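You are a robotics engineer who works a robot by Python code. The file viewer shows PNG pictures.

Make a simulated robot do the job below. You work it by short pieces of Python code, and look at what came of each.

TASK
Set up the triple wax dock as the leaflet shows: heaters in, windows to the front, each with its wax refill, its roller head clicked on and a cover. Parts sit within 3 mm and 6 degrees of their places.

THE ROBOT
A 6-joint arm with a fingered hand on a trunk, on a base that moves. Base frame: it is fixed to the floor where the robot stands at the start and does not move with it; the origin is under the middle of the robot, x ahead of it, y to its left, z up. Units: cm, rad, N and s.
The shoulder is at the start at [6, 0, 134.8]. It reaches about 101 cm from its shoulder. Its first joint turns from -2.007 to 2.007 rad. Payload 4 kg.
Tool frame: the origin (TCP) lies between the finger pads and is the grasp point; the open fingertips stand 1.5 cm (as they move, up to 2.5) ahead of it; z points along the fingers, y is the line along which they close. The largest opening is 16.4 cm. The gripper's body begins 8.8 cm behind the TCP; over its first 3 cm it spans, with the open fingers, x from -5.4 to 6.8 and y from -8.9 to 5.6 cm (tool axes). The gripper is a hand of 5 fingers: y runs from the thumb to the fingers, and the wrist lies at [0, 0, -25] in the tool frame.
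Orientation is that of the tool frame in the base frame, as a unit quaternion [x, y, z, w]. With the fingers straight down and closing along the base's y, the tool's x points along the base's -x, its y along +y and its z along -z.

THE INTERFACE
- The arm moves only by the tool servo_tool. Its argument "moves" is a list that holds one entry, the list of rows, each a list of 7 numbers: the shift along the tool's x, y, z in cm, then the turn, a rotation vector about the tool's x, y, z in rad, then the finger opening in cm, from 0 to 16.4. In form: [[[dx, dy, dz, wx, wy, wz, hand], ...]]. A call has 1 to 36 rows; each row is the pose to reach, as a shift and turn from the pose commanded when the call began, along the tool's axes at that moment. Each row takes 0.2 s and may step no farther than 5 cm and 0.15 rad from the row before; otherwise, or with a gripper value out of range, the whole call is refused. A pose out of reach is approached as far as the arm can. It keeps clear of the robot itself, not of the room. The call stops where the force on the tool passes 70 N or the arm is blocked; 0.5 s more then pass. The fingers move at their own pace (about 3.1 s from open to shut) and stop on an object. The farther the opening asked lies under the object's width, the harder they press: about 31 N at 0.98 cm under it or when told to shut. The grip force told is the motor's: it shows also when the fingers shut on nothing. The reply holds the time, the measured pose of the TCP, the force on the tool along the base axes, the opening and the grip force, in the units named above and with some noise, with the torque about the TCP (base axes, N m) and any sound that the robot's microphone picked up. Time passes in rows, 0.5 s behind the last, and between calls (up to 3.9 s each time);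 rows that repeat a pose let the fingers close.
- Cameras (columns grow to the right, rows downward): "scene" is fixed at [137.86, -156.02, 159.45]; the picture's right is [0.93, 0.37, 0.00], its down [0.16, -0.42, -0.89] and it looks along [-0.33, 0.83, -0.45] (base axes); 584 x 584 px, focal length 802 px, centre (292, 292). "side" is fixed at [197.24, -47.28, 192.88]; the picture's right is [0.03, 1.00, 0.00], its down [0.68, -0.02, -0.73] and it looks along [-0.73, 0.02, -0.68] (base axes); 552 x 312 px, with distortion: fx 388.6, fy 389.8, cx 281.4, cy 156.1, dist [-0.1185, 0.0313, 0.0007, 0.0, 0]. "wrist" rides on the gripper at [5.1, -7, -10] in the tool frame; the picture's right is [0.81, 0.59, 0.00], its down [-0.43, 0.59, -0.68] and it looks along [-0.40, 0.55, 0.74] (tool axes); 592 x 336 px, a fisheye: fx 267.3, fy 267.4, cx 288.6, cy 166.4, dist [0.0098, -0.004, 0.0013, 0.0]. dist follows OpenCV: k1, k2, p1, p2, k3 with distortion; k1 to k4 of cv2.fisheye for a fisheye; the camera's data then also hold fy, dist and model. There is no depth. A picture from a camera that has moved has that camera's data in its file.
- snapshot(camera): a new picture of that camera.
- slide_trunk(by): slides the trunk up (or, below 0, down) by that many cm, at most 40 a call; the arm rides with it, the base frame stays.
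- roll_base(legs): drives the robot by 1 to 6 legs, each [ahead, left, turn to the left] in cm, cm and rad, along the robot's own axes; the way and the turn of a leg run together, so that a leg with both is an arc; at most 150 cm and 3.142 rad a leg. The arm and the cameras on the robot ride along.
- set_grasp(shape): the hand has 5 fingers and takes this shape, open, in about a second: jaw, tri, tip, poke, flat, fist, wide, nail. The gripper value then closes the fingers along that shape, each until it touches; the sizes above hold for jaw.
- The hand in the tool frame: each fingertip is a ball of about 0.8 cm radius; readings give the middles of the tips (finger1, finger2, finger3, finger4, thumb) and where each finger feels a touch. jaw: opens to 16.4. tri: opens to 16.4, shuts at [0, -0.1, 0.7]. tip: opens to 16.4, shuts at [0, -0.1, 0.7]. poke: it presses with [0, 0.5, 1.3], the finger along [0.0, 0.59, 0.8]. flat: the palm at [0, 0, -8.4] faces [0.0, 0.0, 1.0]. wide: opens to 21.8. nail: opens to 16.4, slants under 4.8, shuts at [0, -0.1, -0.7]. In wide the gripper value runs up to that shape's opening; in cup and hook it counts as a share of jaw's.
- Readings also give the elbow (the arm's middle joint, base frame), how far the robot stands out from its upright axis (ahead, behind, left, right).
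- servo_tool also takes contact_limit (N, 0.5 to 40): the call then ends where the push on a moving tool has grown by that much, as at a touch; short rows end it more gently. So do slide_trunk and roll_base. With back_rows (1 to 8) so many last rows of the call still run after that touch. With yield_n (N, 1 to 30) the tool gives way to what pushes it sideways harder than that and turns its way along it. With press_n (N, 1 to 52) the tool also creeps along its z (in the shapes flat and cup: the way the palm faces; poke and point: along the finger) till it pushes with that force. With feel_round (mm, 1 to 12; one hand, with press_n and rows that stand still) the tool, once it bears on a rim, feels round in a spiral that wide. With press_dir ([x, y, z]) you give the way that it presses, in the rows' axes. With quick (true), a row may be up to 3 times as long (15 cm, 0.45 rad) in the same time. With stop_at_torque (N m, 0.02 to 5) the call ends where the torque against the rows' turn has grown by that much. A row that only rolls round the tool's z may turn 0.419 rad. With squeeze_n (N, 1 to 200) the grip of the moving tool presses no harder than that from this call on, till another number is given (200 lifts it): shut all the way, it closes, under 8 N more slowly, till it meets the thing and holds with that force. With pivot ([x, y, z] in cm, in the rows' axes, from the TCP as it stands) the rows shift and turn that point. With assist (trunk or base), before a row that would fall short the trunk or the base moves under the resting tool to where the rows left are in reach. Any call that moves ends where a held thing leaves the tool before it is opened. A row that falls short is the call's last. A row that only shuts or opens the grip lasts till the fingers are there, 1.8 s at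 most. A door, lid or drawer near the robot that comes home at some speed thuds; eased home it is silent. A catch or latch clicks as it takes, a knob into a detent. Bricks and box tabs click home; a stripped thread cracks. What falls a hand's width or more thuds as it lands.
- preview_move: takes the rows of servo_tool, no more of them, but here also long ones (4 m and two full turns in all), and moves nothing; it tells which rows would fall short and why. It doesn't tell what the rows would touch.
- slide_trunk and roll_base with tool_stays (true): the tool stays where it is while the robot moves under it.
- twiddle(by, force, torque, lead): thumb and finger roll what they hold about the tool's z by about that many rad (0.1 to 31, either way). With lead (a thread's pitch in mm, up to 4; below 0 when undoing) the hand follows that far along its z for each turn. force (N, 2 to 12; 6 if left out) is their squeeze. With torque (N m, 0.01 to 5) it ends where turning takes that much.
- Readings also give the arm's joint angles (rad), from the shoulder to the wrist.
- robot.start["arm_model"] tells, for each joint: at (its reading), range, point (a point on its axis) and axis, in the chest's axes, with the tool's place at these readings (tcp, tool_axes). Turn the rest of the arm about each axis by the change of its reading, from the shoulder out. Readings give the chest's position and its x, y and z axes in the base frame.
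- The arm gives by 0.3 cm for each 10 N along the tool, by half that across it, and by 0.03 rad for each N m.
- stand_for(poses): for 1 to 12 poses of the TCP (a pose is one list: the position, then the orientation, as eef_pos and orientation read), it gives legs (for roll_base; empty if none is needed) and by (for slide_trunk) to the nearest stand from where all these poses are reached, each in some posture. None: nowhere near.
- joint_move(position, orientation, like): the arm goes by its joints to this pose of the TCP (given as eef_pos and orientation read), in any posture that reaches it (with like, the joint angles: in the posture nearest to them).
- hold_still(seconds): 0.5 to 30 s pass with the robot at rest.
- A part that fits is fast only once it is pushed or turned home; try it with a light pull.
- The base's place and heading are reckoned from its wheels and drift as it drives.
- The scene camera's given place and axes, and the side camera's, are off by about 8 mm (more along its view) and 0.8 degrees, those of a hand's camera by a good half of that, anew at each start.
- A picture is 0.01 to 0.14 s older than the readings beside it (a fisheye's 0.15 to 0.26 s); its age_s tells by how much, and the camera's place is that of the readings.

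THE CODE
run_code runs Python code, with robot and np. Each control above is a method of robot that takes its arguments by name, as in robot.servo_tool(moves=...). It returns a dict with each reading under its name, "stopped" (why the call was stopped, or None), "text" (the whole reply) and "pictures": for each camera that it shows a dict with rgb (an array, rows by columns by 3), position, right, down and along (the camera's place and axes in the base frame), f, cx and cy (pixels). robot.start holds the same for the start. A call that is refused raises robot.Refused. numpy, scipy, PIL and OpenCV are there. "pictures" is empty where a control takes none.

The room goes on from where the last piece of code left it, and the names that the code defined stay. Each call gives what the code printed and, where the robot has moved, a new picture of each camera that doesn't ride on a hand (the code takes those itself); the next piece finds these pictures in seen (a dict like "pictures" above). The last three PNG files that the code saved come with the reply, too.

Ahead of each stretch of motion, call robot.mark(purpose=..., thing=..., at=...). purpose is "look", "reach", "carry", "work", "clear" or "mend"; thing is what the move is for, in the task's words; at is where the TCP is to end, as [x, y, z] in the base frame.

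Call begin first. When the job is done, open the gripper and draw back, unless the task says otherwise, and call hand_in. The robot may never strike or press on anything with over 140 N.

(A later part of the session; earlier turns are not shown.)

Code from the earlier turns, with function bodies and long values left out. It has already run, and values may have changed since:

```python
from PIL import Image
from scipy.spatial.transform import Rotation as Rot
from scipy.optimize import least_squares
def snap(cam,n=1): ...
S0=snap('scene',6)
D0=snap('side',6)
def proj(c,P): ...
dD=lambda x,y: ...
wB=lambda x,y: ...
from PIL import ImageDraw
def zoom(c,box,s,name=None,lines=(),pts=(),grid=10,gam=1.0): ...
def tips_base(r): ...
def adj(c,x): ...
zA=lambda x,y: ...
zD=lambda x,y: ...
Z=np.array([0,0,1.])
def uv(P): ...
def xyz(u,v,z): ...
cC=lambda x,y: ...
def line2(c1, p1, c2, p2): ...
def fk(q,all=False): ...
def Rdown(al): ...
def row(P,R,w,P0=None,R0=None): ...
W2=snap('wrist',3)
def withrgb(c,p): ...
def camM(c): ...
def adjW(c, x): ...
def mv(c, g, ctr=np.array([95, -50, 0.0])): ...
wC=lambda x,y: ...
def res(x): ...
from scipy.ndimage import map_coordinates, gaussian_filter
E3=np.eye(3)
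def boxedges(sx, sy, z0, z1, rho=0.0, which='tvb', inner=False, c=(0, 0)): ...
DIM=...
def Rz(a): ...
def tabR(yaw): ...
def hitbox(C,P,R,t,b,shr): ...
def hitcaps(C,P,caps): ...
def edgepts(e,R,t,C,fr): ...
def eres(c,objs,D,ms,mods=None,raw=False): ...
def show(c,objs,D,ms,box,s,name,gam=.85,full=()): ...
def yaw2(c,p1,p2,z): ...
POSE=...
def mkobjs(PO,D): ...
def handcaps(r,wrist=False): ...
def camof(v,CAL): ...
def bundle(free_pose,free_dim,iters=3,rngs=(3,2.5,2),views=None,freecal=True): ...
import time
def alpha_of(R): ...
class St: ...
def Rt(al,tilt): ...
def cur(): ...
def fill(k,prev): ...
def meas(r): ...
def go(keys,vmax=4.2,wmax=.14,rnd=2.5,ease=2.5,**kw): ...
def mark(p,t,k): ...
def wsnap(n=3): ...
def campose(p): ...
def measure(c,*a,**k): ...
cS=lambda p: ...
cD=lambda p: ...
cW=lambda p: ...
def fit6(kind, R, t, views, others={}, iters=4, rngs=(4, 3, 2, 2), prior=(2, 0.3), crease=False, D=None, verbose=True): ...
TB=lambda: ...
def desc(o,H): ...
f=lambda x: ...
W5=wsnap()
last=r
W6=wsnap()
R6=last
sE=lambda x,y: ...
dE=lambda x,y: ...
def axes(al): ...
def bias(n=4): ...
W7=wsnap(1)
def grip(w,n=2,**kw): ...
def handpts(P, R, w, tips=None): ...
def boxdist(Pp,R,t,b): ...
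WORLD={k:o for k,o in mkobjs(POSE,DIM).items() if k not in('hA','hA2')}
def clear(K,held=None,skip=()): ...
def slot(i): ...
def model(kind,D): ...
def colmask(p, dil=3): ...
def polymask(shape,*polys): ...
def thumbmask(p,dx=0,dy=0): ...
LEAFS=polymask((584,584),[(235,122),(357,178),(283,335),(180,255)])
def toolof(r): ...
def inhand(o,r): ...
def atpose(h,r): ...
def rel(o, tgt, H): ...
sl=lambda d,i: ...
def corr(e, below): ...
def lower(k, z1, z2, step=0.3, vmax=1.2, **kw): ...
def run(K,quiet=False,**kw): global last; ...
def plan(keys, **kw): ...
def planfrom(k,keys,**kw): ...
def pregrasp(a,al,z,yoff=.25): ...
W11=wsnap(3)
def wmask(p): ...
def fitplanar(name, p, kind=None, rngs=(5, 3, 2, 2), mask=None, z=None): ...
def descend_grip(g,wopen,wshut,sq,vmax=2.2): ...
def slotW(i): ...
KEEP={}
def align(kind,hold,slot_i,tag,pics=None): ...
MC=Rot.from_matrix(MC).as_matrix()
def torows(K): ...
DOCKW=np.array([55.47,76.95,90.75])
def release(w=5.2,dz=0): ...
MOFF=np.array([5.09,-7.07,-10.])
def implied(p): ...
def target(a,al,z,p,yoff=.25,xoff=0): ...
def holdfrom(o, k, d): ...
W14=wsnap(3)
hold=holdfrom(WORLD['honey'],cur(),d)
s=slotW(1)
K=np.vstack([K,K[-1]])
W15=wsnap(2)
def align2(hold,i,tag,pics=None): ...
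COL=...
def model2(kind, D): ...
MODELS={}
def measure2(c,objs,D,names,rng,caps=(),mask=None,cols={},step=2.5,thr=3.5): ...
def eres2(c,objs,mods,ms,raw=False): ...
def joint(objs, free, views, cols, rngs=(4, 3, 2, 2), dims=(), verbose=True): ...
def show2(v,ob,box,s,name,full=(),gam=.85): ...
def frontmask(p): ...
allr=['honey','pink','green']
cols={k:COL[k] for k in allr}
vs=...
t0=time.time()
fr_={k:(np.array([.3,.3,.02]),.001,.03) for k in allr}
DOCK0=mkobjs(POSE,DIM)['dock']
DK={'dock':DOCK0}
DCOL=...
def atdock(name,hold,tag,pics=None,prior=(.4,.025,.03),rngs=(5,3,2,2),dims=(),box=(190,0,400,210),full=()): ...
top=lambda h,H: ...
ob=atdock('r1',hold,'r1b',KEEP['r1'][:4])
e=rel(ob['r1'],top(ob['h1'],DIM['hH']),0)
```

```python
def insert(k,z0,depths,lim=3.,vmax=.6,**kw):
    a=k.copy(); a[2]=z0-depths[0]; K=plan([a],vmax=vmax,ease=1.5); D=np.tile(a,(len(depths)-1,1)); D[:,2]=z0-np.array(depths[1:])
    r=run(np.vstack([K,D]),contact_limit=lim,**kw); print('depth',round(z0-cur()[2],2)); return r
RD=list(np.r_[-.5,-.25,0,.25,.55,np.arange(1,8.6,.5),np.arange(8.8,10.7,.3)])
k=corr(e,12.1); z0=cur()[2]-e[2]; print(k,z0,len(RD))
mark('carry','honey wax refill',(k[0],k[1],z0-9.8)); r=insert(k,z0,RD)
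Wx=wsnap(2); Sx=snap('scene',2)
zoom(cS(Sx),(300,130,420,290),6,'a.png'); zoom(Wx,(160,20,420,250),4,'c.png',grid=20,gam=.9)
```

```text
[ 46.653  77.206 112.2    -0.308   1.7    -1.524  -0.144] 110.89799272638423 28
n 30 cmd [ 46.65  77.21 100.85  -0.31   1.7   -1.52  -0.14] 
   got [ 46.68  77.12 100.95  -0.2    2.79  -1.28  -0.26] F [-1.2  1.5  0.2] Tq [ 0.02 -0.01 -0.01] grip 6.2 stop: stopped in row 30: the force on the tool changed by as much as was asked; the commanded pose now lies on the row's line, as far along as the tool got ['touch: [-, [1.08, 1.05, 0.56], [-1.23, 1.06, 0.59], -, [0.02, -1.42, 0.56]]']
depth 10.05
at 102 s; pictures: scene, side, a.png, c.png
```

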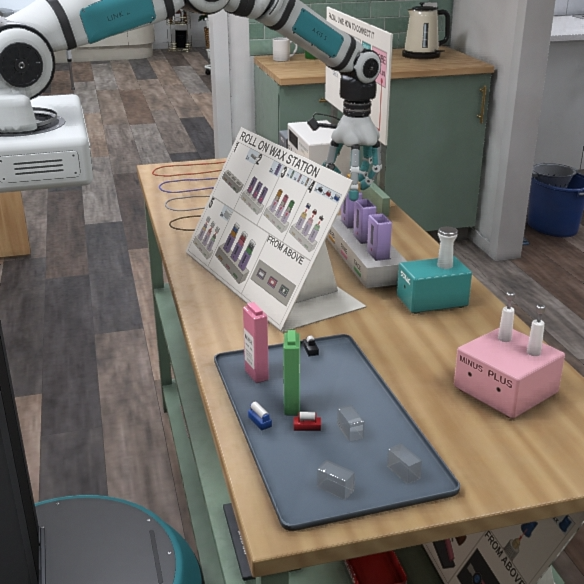

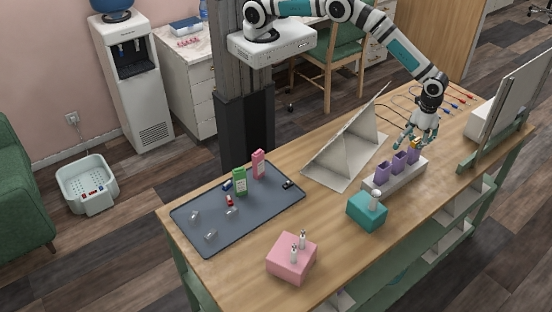

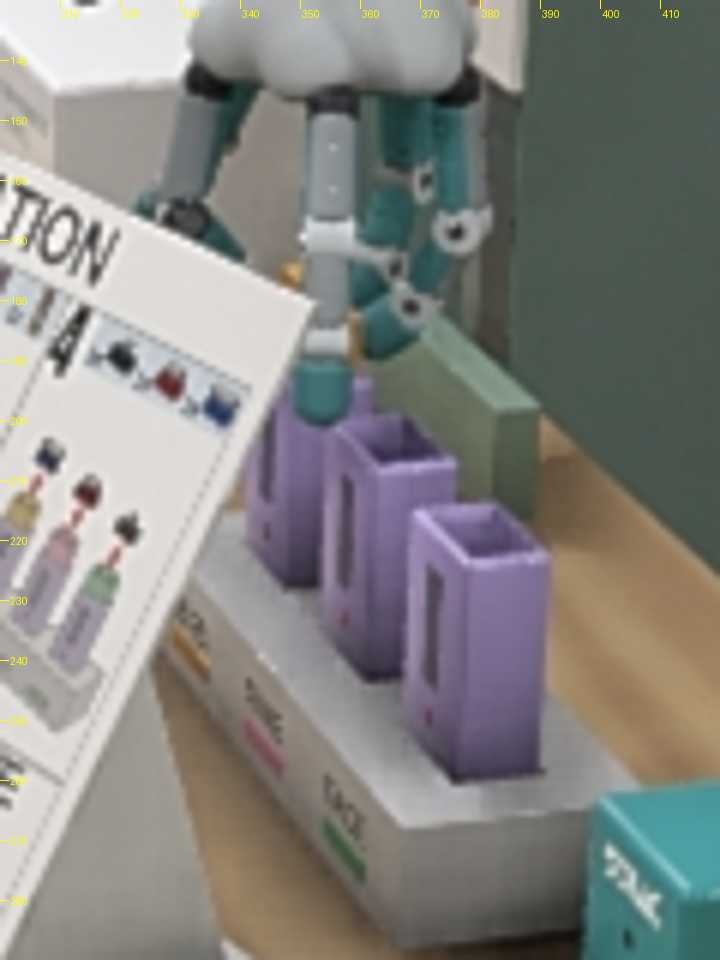

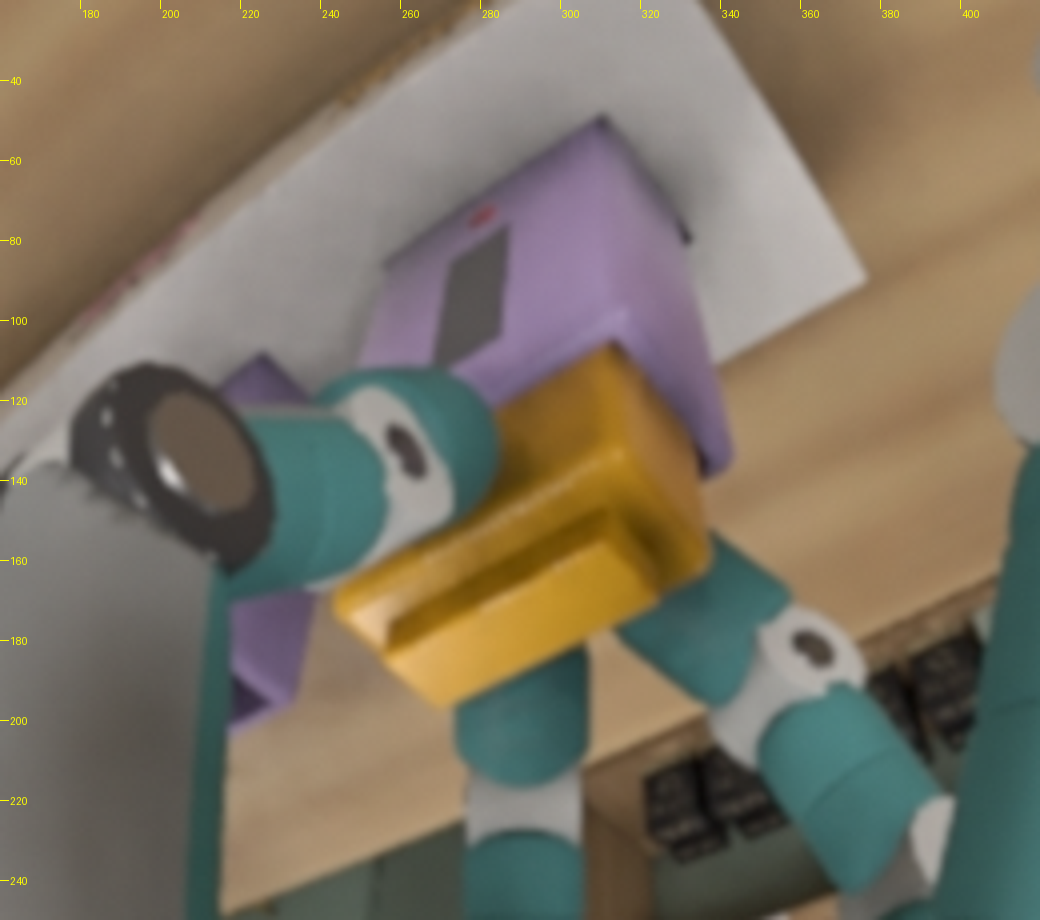

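```python
for k_ in('h1','h2','h3'): DK[k_]=ob[k_]
def seat(i):
    h=DK['h%d'%i]; DK['r%d'%i]=('refill',h[1],h[2]+h[1][:,2]*.95); WORLD['r%d'%i]=('refill',tabR(0),xyz(*(slotW(i)-[0,0,2.05])))
seat(1); POSE['pink'][2]=12.6; POSE['green'][2]=-14.8
def fitplanar2(name,p,col,rngs=(5,3,2,2),box=(180,0,400,200),zsd=.06):
    oth={k:o for k,o in WORLD.items() if o[0] in('refill','heater') or k==name}
    v=dict(c=cW(p),names=[name],mask=frontmask(p)); ob=joint(oth,{name:(np.array([.5,.5,zsd]),.0005,.1)},[v],{name:col},rngs=rngs)
    o=ob[name]; Rl=TB().T@o[1]; old=uv(WORLD[name][2]); WORLD[name]=o; show2(v,ob,box,5,'a.png',full=[name] if o[0]!='refill' else ())
    print('shift',(uv(o[2])-old).round(2)); return np.r_[uv(o[2])[:2],np.degrees(np.arctan2(Rl[1,0],Rl[0,0])),o[2][2]]
k=cur(); k[4]=4.4
g=pregrasp(POSE['pink'],POSE['pink'][2],104.6,.19)
keys=[(k[0],k[1],108,0,4.4,0,0),(56,77.3,115.3,0),(84,76,115.8,4),(95,56,115,10),np.r_[g,4.4]]
K=planfrom(k,keys,vmax=4.3,rnd=4); K=np.vstack([K,K[-1]]); print(len(K)); clear(np.vstack([k,K]),skip=('r1',))
release(4.4); mark('reach','rose wax refill',(g[0],g[1],98.2)); r=run(K)
W16=wsnap(3); a=fitplanar2('pink',W16,COL['pink'])
```

```text
23
clearance {('hand', 'h1'): (0.4, [47.0, 77.0, 101.0]), ('hand', 'h2'): (1.3, [47.0, 77.0, 101.0]), ('hand', 'leaflet'): (2.7, [87.0, 70.0, 116.0])}
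n 1 cmd [ 46.65  77.21 100.85  -0.31   4.4   -1.52  -0.14] 
   got [ 46.67  77.1  100.91  -0.2    4.47  -1.28  -0.26] F [0.2 0.4 0.8] Tq [-0.02 -0.01  0.06] grip 0.1 stop: None ['mean force: [-0.08, 0.17, 0.04]']
n 23 cmd [ 95.85  44.24 104.6   12.6    4.4    0.     0.  ] 
   got [ 95.85  44.31 104.67  12.38   4.5    0.     0.  ] F [0.5 0.  0.4] Tq [-0.    0.01 -0.03] grip 0.0 stop: None []
res [(150, 0.35)]
  pink bottom [96.02 43.87 86.14]   yaw 12.95 lean(u,v) [-0.01 -0.  ] sd [0.01 0.02 0.04] [0.  0.  0.3]
shift [ 0.05 -0.06 -0.02]
at 109 s; pictures: scene, side, a.png
```

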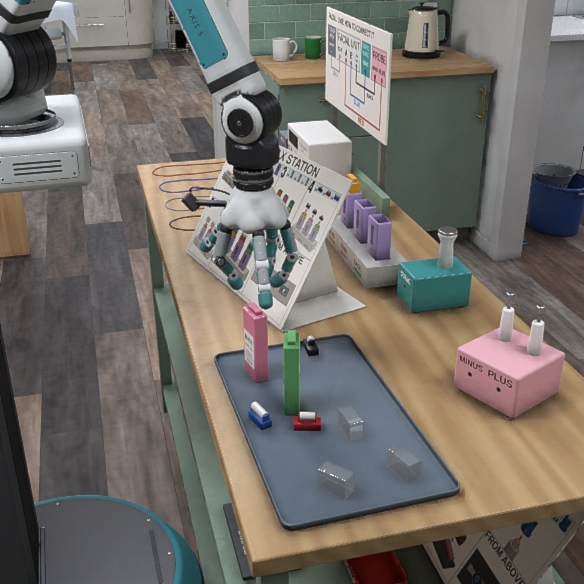

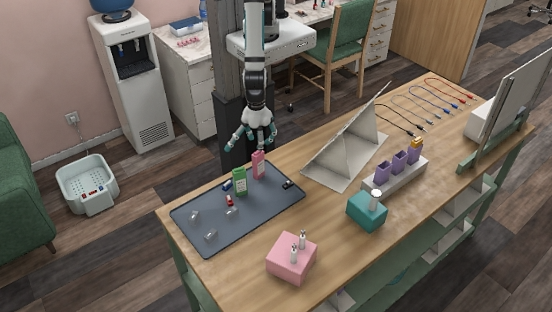

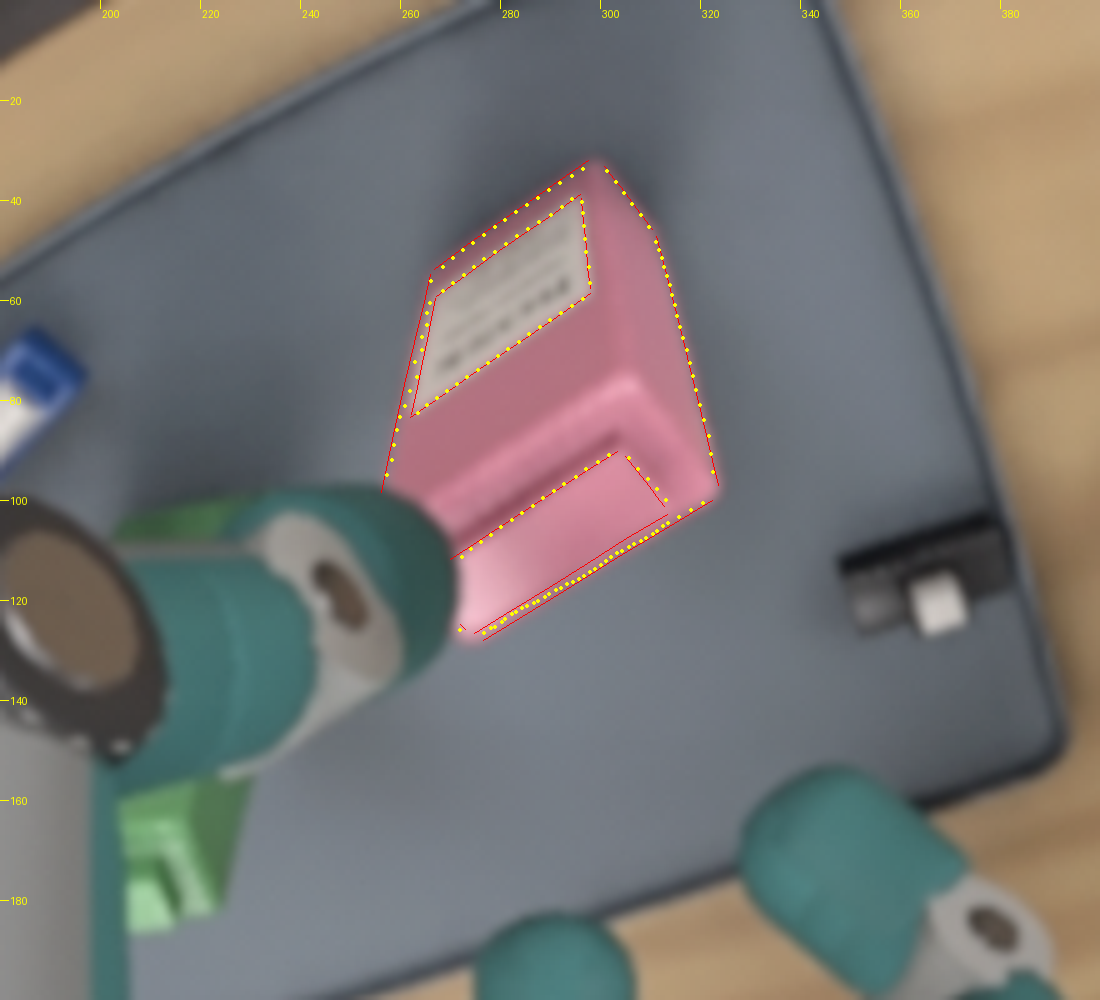

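```python
def gripok(r,n=3):
    t=[x for x in r.get('touch',[]) if x is not None and not isinstance(x,str)]
    return len(t)==n and r['finger_force']>3 and np.ptp([x[2] for x in t])<.6
g,d=target(a,a[2],98.2,W16,yoff=.19); mark('reach','rose wax refill',g)
r=descend_grip(g,4.4,1.7,6); print(r['fingertips'],r.get('touch'))
hold=holdfrom(WORLD['pink'],cur(),d); print(hold[2])
c=cur(); t=[55.57,77.2,112.2,0,None,-1.3,0]
K=plan([(c[0],c[1],112,c[3]),(94,60,115.5,9),(83,76.5,115.5,4),(t[0]+7,t[1],115.2,0),t],vmax=4,rnd=4.5); K=np.vstack([K,K[-1]]); print(len(K))
clear(K,(4.45,2.3,-.8,12.05),skip=('pink',))
assert gripok(r)
mark('carry','rose wax refill',(t[0],t[1],101)); r=run(K); WORLD.pop('pink')
ob=atdock('r2',hold,'r2'); e=rel(ob['r2'],top(ob['h2'],DIM['hH']),0); print(e)
```

```text
implied-cmd [ 0.05  0.02  0.09 -0.14 -4.4  -0.05  0.03]
n 9 cmd [95.93 44.03 98.11 13.09  1.7   0.    0.  ] 
   got [95.92 43.94 98.22 12.74  2.83 -0.22  0.13] F [-0.3  0.1 -0.4] Tq [-0.05  0.01  0.03] grip 6.2 stop: None ['mean force: [-0.08, -0.08, -0.05]', 'touch: [-, [1.11, 1.01, 0.62], [-1.08, 0.95, 0.52], -, [-0.06, -1.38, 0.59]]']
[[10.91, -3.48, -0.72], [1.13, 1.63, 0.41], [-1.16, 1.52, 0.58], [-10.91, -3.52, -0.71], [0.0, -2.14, 0.63]] [None, [1.11, 1.01, 0.62], [-1.08, 0.95, 0.52], None, [-0.06, -1.38, 0.59]]
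[-0.    -0.19  12.062]
23
clearance {('hand', 'green'): (1.8, [96.0, 44.0, 99.0]), ('hand', 'green+'): (2.4, [96.0, 44.0, 99.0]), ('hand', 'leaflet'): (1.7, [87.0, 70.0, 116.0]), ('part', 'h2'): (1.4, [56.0, 77.0, 112.0]), ('part', 'h3'): (2.9, [59.0, 77.0, 114.0])}
n 23 cmd [ 55.57  77.2  112.2    0.     1.7   -1.3    0.  ] 
   got [ 55.48  76.99 112.27  -0.14   2.52  -1.18   0.05] F [-0.5 -0.  -1.8] Tq [0.01 0.   0.  ] grip 6.4 stop: None ['touch: [-, [1.11, 1.02, 0.66], [-1.1, 0.93, 0.68], -, [0.03, -1.43, 0.57]]']
res [(376, 0.21), (118, 0.14), (92, 0.16)]
  h1 bottom [46.79 76.52 87.79]   yaw -0.22 lean(u,v) [-0.05 -0.25] sd [0.04 0.03 0.03] [0.2 0.2 0.4]
  h2 bottom [55.64 76.5  87.75]   yaw -0.59 lean(u,v) [-0.2   0.09] sd [0.04 0.03 0.02] [0.2 0.2 0.3]
  h3 bottom [64.67 76.48 87.75]   yaw 0.20 lean(u,v) [-0.05  0.07] sd [0.04 0.03 0.02] [0.2 0.2 0.3]
  r1 bottom [46.79 76.51 88.83]   yaw -0.21 lean(u,v) [-0.08 -0.01] sd [0.04 0.05 0.04] [0.2 0.2 0.4]
  dock bottom [55.7  76.56 90.73]   yaw 0.02 lean(u,v) [ 0. -0.] sd [0.03 0.02 0.02] [0.1 0.1 0.1]
  r2 bottom [ 55.95  76.49 100.16]   yaw 1.00 lean(u,v) [-0.64 -0.66] sd [0.02 0.01 0.02] [0.1 0.1 0.2]
[ 0.347 -0.02   1.451  1.589 -0.44  -0.748]
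at 117 s; pictures: scene, side, a.png, b.png
```

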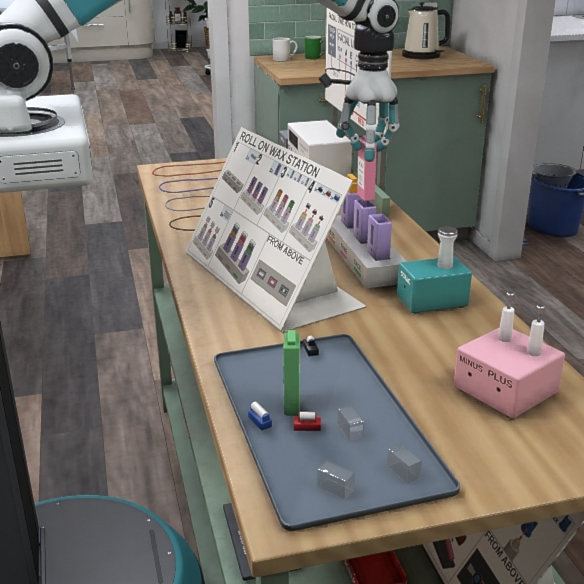

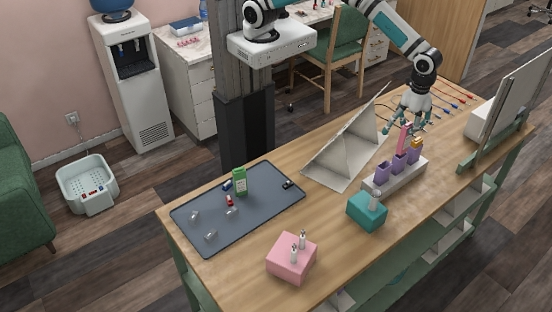

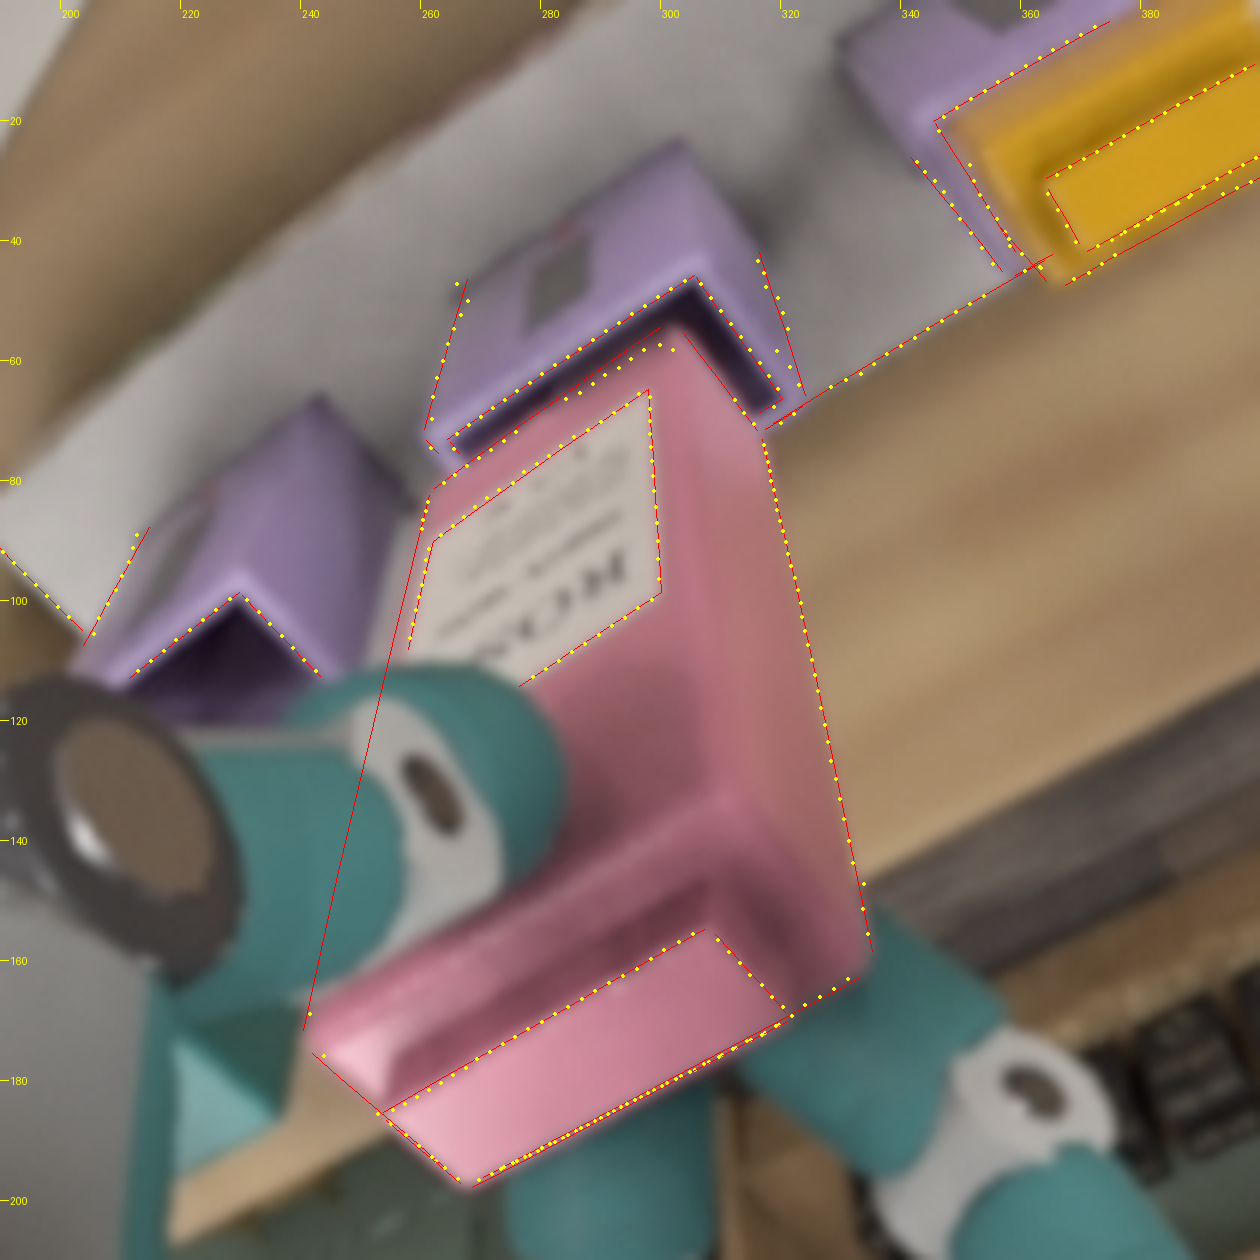

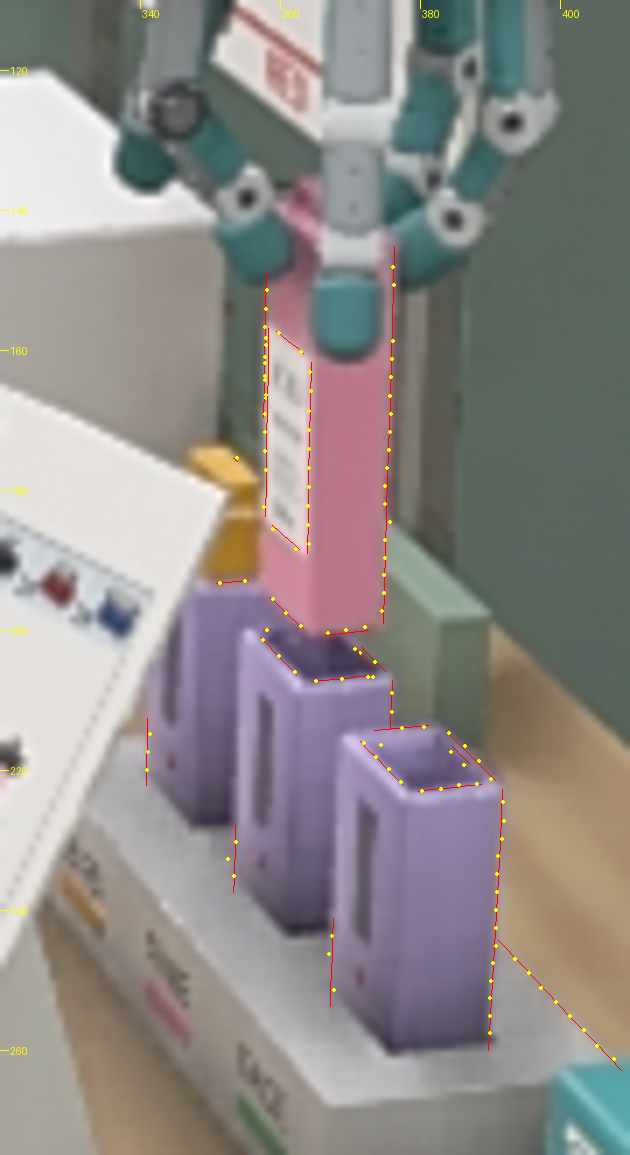

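```python
e[4]=-.55; k=corr(e,12.1); z0=cur()[2]-e[2]; print(k,z0)
mark('carry','rose wax refill',(k[0],k[1],z0-10)); r=insert(k,z0,RD)
Wx=wsnap(2); Sx=snap('scene',2)
zoom(cS(Sx),(300,130,420,290),5,'a.png'); zoom(Wx,(160,20,420,250),3,'c.png',grid=20,gam=.9)
```

```text
[ 55.339  77.378 112.2    -1.589   1.7    -2.048   0.55 ] 110.74921661083502
n 31 cmd [ 55.34  77.38 100.98  -1.59   1.7   -2.05   0.55] 
   got [ 55.38  77.27 101.08  -1.47   2.71  -2.2    0.58] F [-0.2  0.3 -1.1] Tq [-0.01 -0.02  0.01] grip 5.9 stop: stopped in row 30: the force on the tool changed by as much as was asked; the commanded pose now lies on the row's line, as far along as the tool got ['touch: [-, [1.06, 1.09, 0.62], [-1.12, 0.99, 0.61], -, [-0.05, -1.4, 0.59]]']
depth 9.77
at 124 s; pictures: scene, side, a.png, c.png
```

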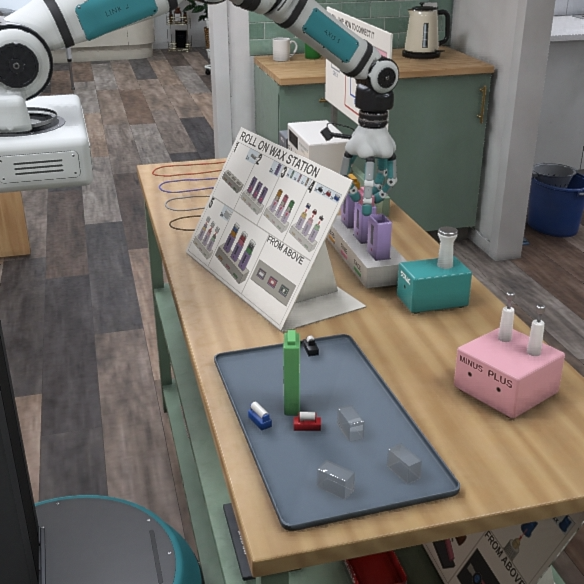

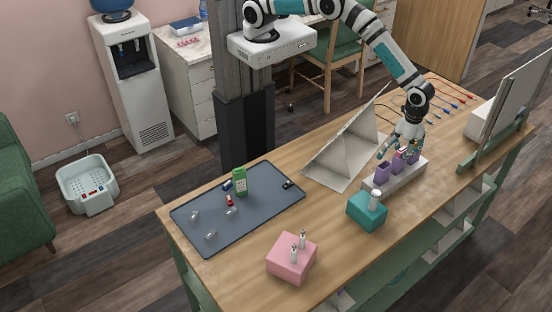

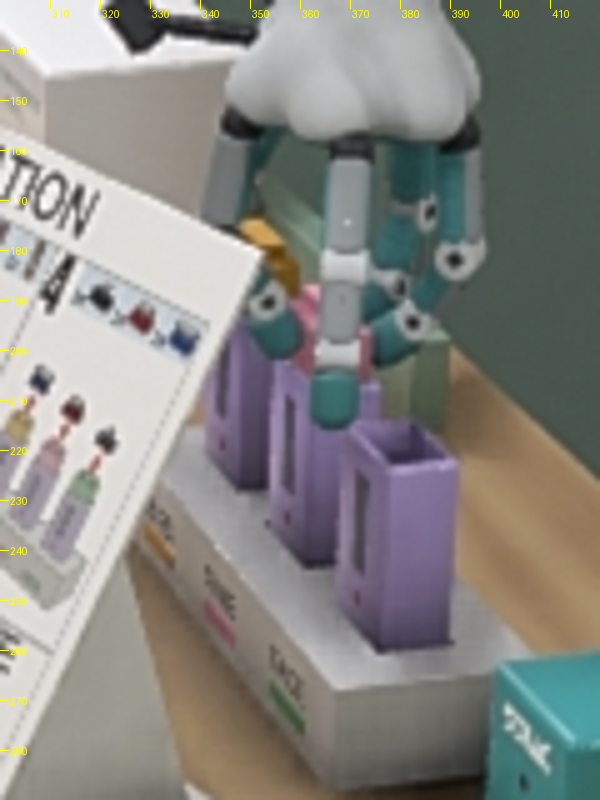

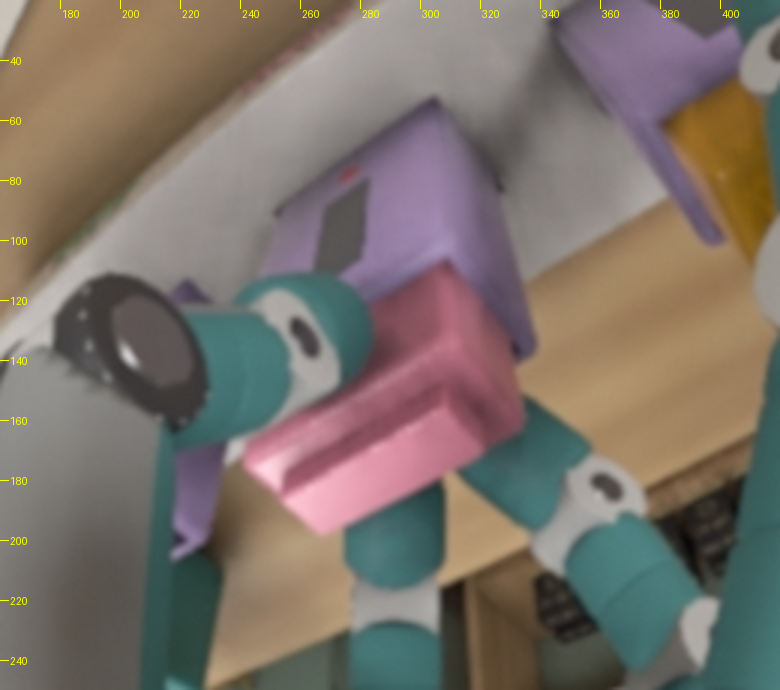

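```python
for k_ in('h1','h2','h3','r1'): DK[k_]=ob[k_]
seat(2); k=cur(); k[4]=4.4
g=pregrasp(POSE['green'],POSE['green'][2],104.6,.19)
keys=[(k[0],k[1],108,0,4.4,0,0),(63,77.3,115.3,0),(86,76,115.8,-5),(102,56,113,-12),np.r_[g,4.4]]
K=planfrom(k,keys,vmax=4.3,rnd=4); K=np.vstack([K,K[-1]]); print(len(K)); clear(np.vstack([k,K]),skip=('r2',))
release(4.4); mark('reach','aloe wax refill',(g[0],g[1],98.2)); r=run(K)
W17=wsnap(3); a=fitplanar2('green',W17,COL['green'])
```

```text
22
clearance {('hand', 'h1'): (1.3, [55.0, 77.0, 101.0]), ('hand', 'h2'): (0.5, [55.0, 77.0, 101.0]), ('hand', 'h3'): (1.4, [55.0, 77.0, 101.0]), ('hand', 'r1'): (0.2, [55.0, 77.0, 101.0]), ('hand', 'r1+'): (0.6, [55.0, 77.0, 101.0]), ('hand', 'leaflet'): (3.1, [91.0, 70.0, 115.0])}
n 1 cmd [ 55.34  77.38 100.98  -1.59   4.4   -2.05   0.55] 
   got [ 55.4   77.26 101.07  -1.47   4.45  -2.2    0.58] F [ 0.8 -0.8  0.9] Tq [ 0.02 -0.02 -0.04] grip 0.0 stop: None ['mean force: [-0.16, 0.0, 0.22]']
n 22 cmd [106.24  47.52 104.6  -14.8    4.4    0.     0.  ] 
   got [106.25  47.35 104.6  -14.53   4.47   0.07   0.15] F [ 0.7 -0.1 -0.1] Tq [-0.    0.01  0.03] grip 0.0 stop: None []
res [(144, 0.27)]
  green bottom [106.33  47.19  86.12]   yaw -15.13 lean(u,v) [-0.   -0.01] sd [0.02 0.01 0.04] [0.  0.  0.3]
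shift [ 0.07 -0.02 -0.04]
at 131 s; pictures: scene, side, a.png
```

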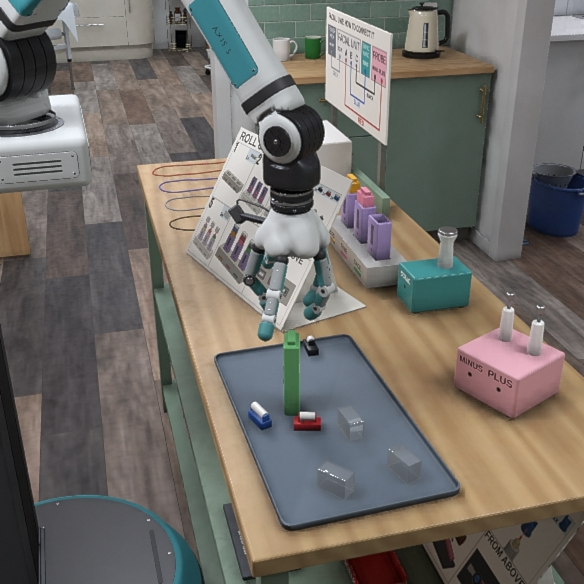

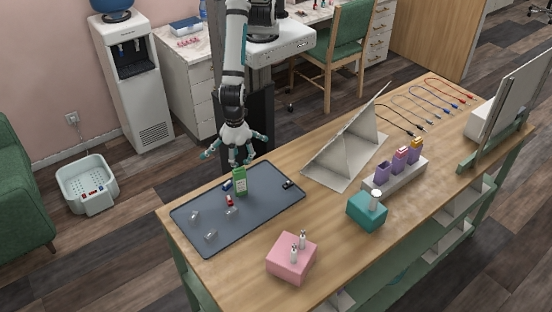

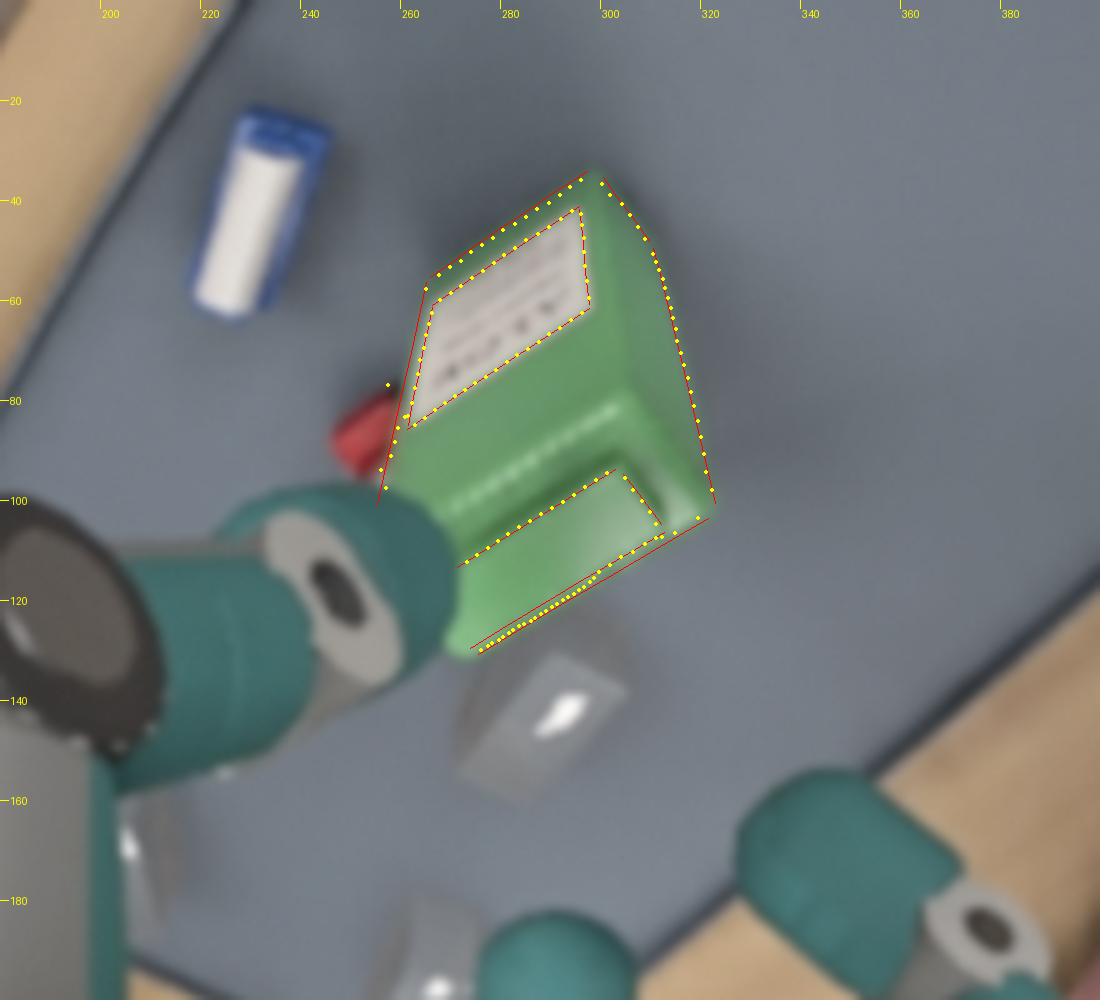

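```python
g,d=target(a,a[2],98.2,W17,yoff=.19); mark('reach','aloe wax refill',g)
r=descend_grip(g,4.4,1.7,6); print(r['fingertips'])
hold=holdfrom(WORLD['green'],cur(),d); print(hold[2])
c=cur(); t=[64.45,77.3,112.2,-.3,None,-1.7,0]
K=plan([(c[0],c[1],110,c[3]),(99,63,115.5,-10),(85,77,115.6,-4),(t[0]+6,t[1],115.3,0),t],vmax=4,rnd=4.5); K=np.vstack([K,K[-1]]); print(len(K))
clear(K,(4.45,2.3,-.8,12.05),skip=('green',))
assert gripok(r)
mark('carry','aloe wax refill',(t[0],t[1],101)); r=run(K); WORLD.pop('green')
ob=atdock('r3',hold,'r3'); e=rel(ob['r3'],top(ob['h3'],DIM['hH']),0); print(e)
```

```text
implied-cmd [-0.01 -0.05  0.01  0.33 -4.4   0.11  0.12]
n 9 cmd [106.4   47.43  98.19 -15.46   1.7    0.     0.  ] 
   got [106.46  47.43  98.18 -15.61   2.68  -0.04   0.11] F [0.2 1.1 0.5] Tq [-0.02  0.03  0.02] grip 6.2 stop: None ['mean force: [0.19, -0.1, -0.11]', 'touch: [-, [1.14, 0.95, 0.61], [-1.17, 0.89, 0.56], -, [0.04, -1.48, 0.62]]']
[[9.84, -3.2, 0.06], [1.02, 1.63, 0.53], [-1.07, 1.63, 0.58], [-9.59, -3.1, 0.16], [0.01, -1.99, 0.61]]
[ 0.    -0.19  12.084]
21
clearance {('part', 'blue'): (3.0, [106.0, 47.0, 99.0]), ('part', 'blue+'): (3.2, [106.0, 47.0, 101.0]), ('part', 'red'): (1.9, [106.0, 47.0, 98.0]), ('part', 'red+'): (2.1, [106.0, 47.0, 98.0]), ('part', 'h3'): (1.4, [64.0, 77.0, 112.0])}
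n 21 cmd [ 64.45  77.3  112.2   -0.3    1.7   -1.7    0.  ] 
   got [ 64.49  77.18 112.33  -0.19   2.67  -1.79   0.25] F [-0.3 -0.9 -1.8] Tq [ 0.05  0.03 -0.01] grip 6.4 stop: None ['touch: [-, [1.19, 0.87, 0.61], [-1.03, 0.95, 0.62], -, [0.03, -1.47, 0.65]]']
res [(323, 0.27), (121, 0.16), (97, 0.16)]
  h1 bottom [46.81 76.54 87.75]   yaw -0.03 lean(u,v) [-0.03 -0.17] sd [0.05 0.04 0.04] [0.2 0.2 0.6]
  h2 bottom [55.72 76.49 87.77]   yaw -0.82 lean(u,v) [0.05 0.06] sd [0.04 0.03 0.03] [0.2 0.2 0.5]
  h3 bottom [64.7  76.46 87.74]   yaw 0.27 lean(u,v) [-0.16  0.16] sd [0.03 0.03 0.02] [0.2 0.2 0.4]
  r1 bottom [46.8  76.48 88.91]   yaw -0.36 lean(u,v) [-0.07 -0.06] sd [0.06 0.05 0.04] [0.2 0.2 0.6]
  r2 bottom [55.64 76.51 88.77]   yaw -0.57 lean(u,v) [-0.07  0.15] sd [0.04 0.04 0.04] [0.2 0.2 0.4]
  dock bottom [55.69 76.55 90.72]   yaw 0.05 lean(u,v) [-0. -0.] sd [0.02 0.02 0.02] [0.1 0.1 0.1]
  r3 bottom [ 64.55  76.2  100.16]   yaw 0.40 lean(u,v) [0.26 1.41] sd [0.02 0.01 0.02] [0.1 0.1 0.2]
[-0.119 -0.29   1.462  0.133  0.42   1.251]
at 139 s; pictures: scene, side, a.png, b.png
```

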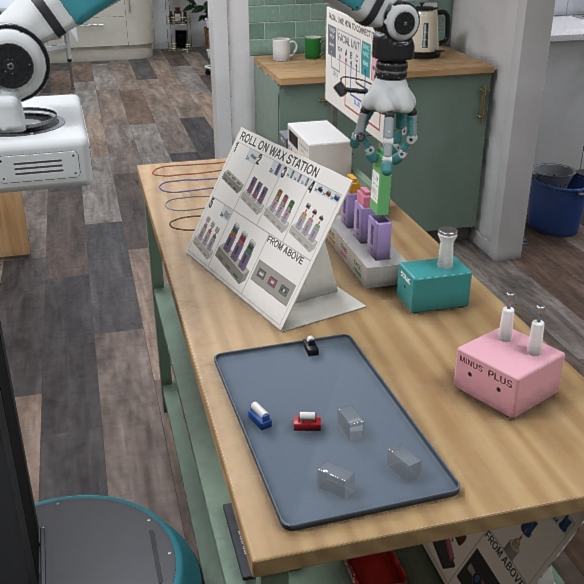

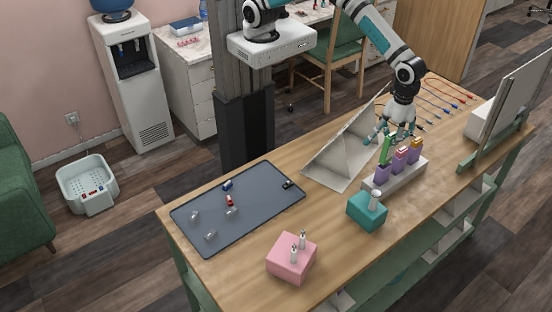

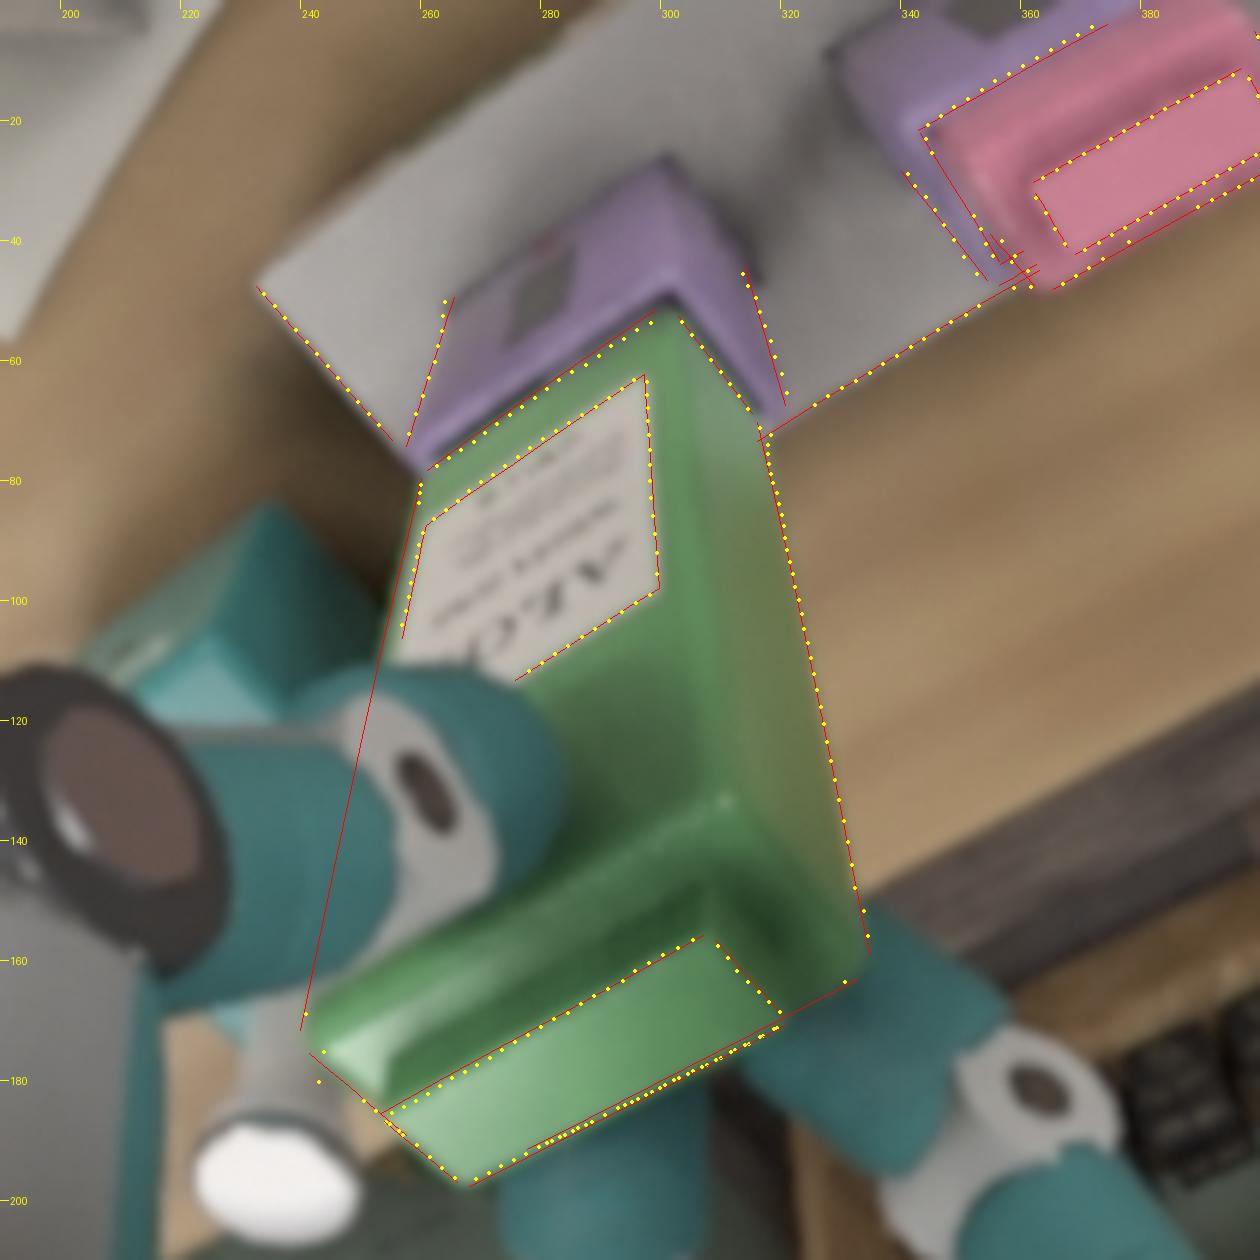

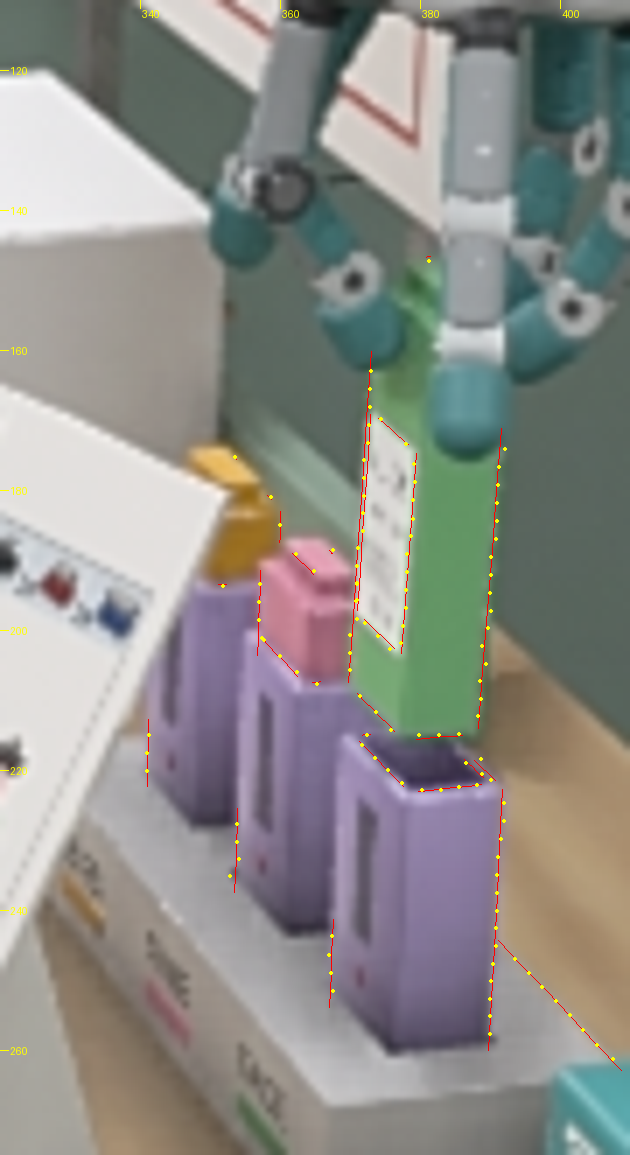

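```python
e[4]=.3; e[5]=1.35; k=corr(e,12.1); z0=cur()[2]-e[2]; print(k,z0)
mark('carry','aloe wax refill',(k[0],k[1],z0-10)); r=insert(k,z0,RD)
W18=wsnap(2); S18=snap('scene',6); D18=snap('side',6)
zoom(cS(S18),(235,325,435,510),6.5,'a.png',grid=10); zoom(W18,(160,20,420,250),3,'c.png',grid=20,gam=.9)
im=Image.new('RGB',(1400,1000))
for i,(p,b) in enumerate(((W11,(325,20,395,95)),(W17,(200,5,270,80)),(W5,(270,20,340,95)),(W16,(330,80,400,155)),(W14,(260,105,330,180)),(W6,(215,125,285,200)),(W15,(0,0,70,75)),(W7,(200,165,270,240)))):
    im.paste(zoom(p,b,5,grid=20,gam=.7),((i%4)*350,(i//4)*380))
im.crop((0,0,1400,760)).save('b.png')
```

```text
[ 64.505  77.305 112.2    -0.433   1.7    -0.35   -0.3  ] 110.73755326968482
n 31 cmd [ 64.51  77.3  101.    -0.43   1.7   -0.35  -0.3 ] 
   got [ 64.61  77.15 101.1   -0.2    2.6   -0.61  -0.31] F [ 0.1  0.3 -0.7] Tq [ 0.01  0.   -0.02] grip 6.0 stop: stopped in row 30: the force on the tool changed by as much as was asked; the commanded pose now lies on the row's line, as far along as the tool got ['touch: [-, [1.17, 0.94, 0.64], [-1.09, 0.92, 0.59], -, [0.03, -1.46, 0.58]]']
depth 9.74
at 146 s; pictures: scene, side, a.png, c.png, b.png
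```

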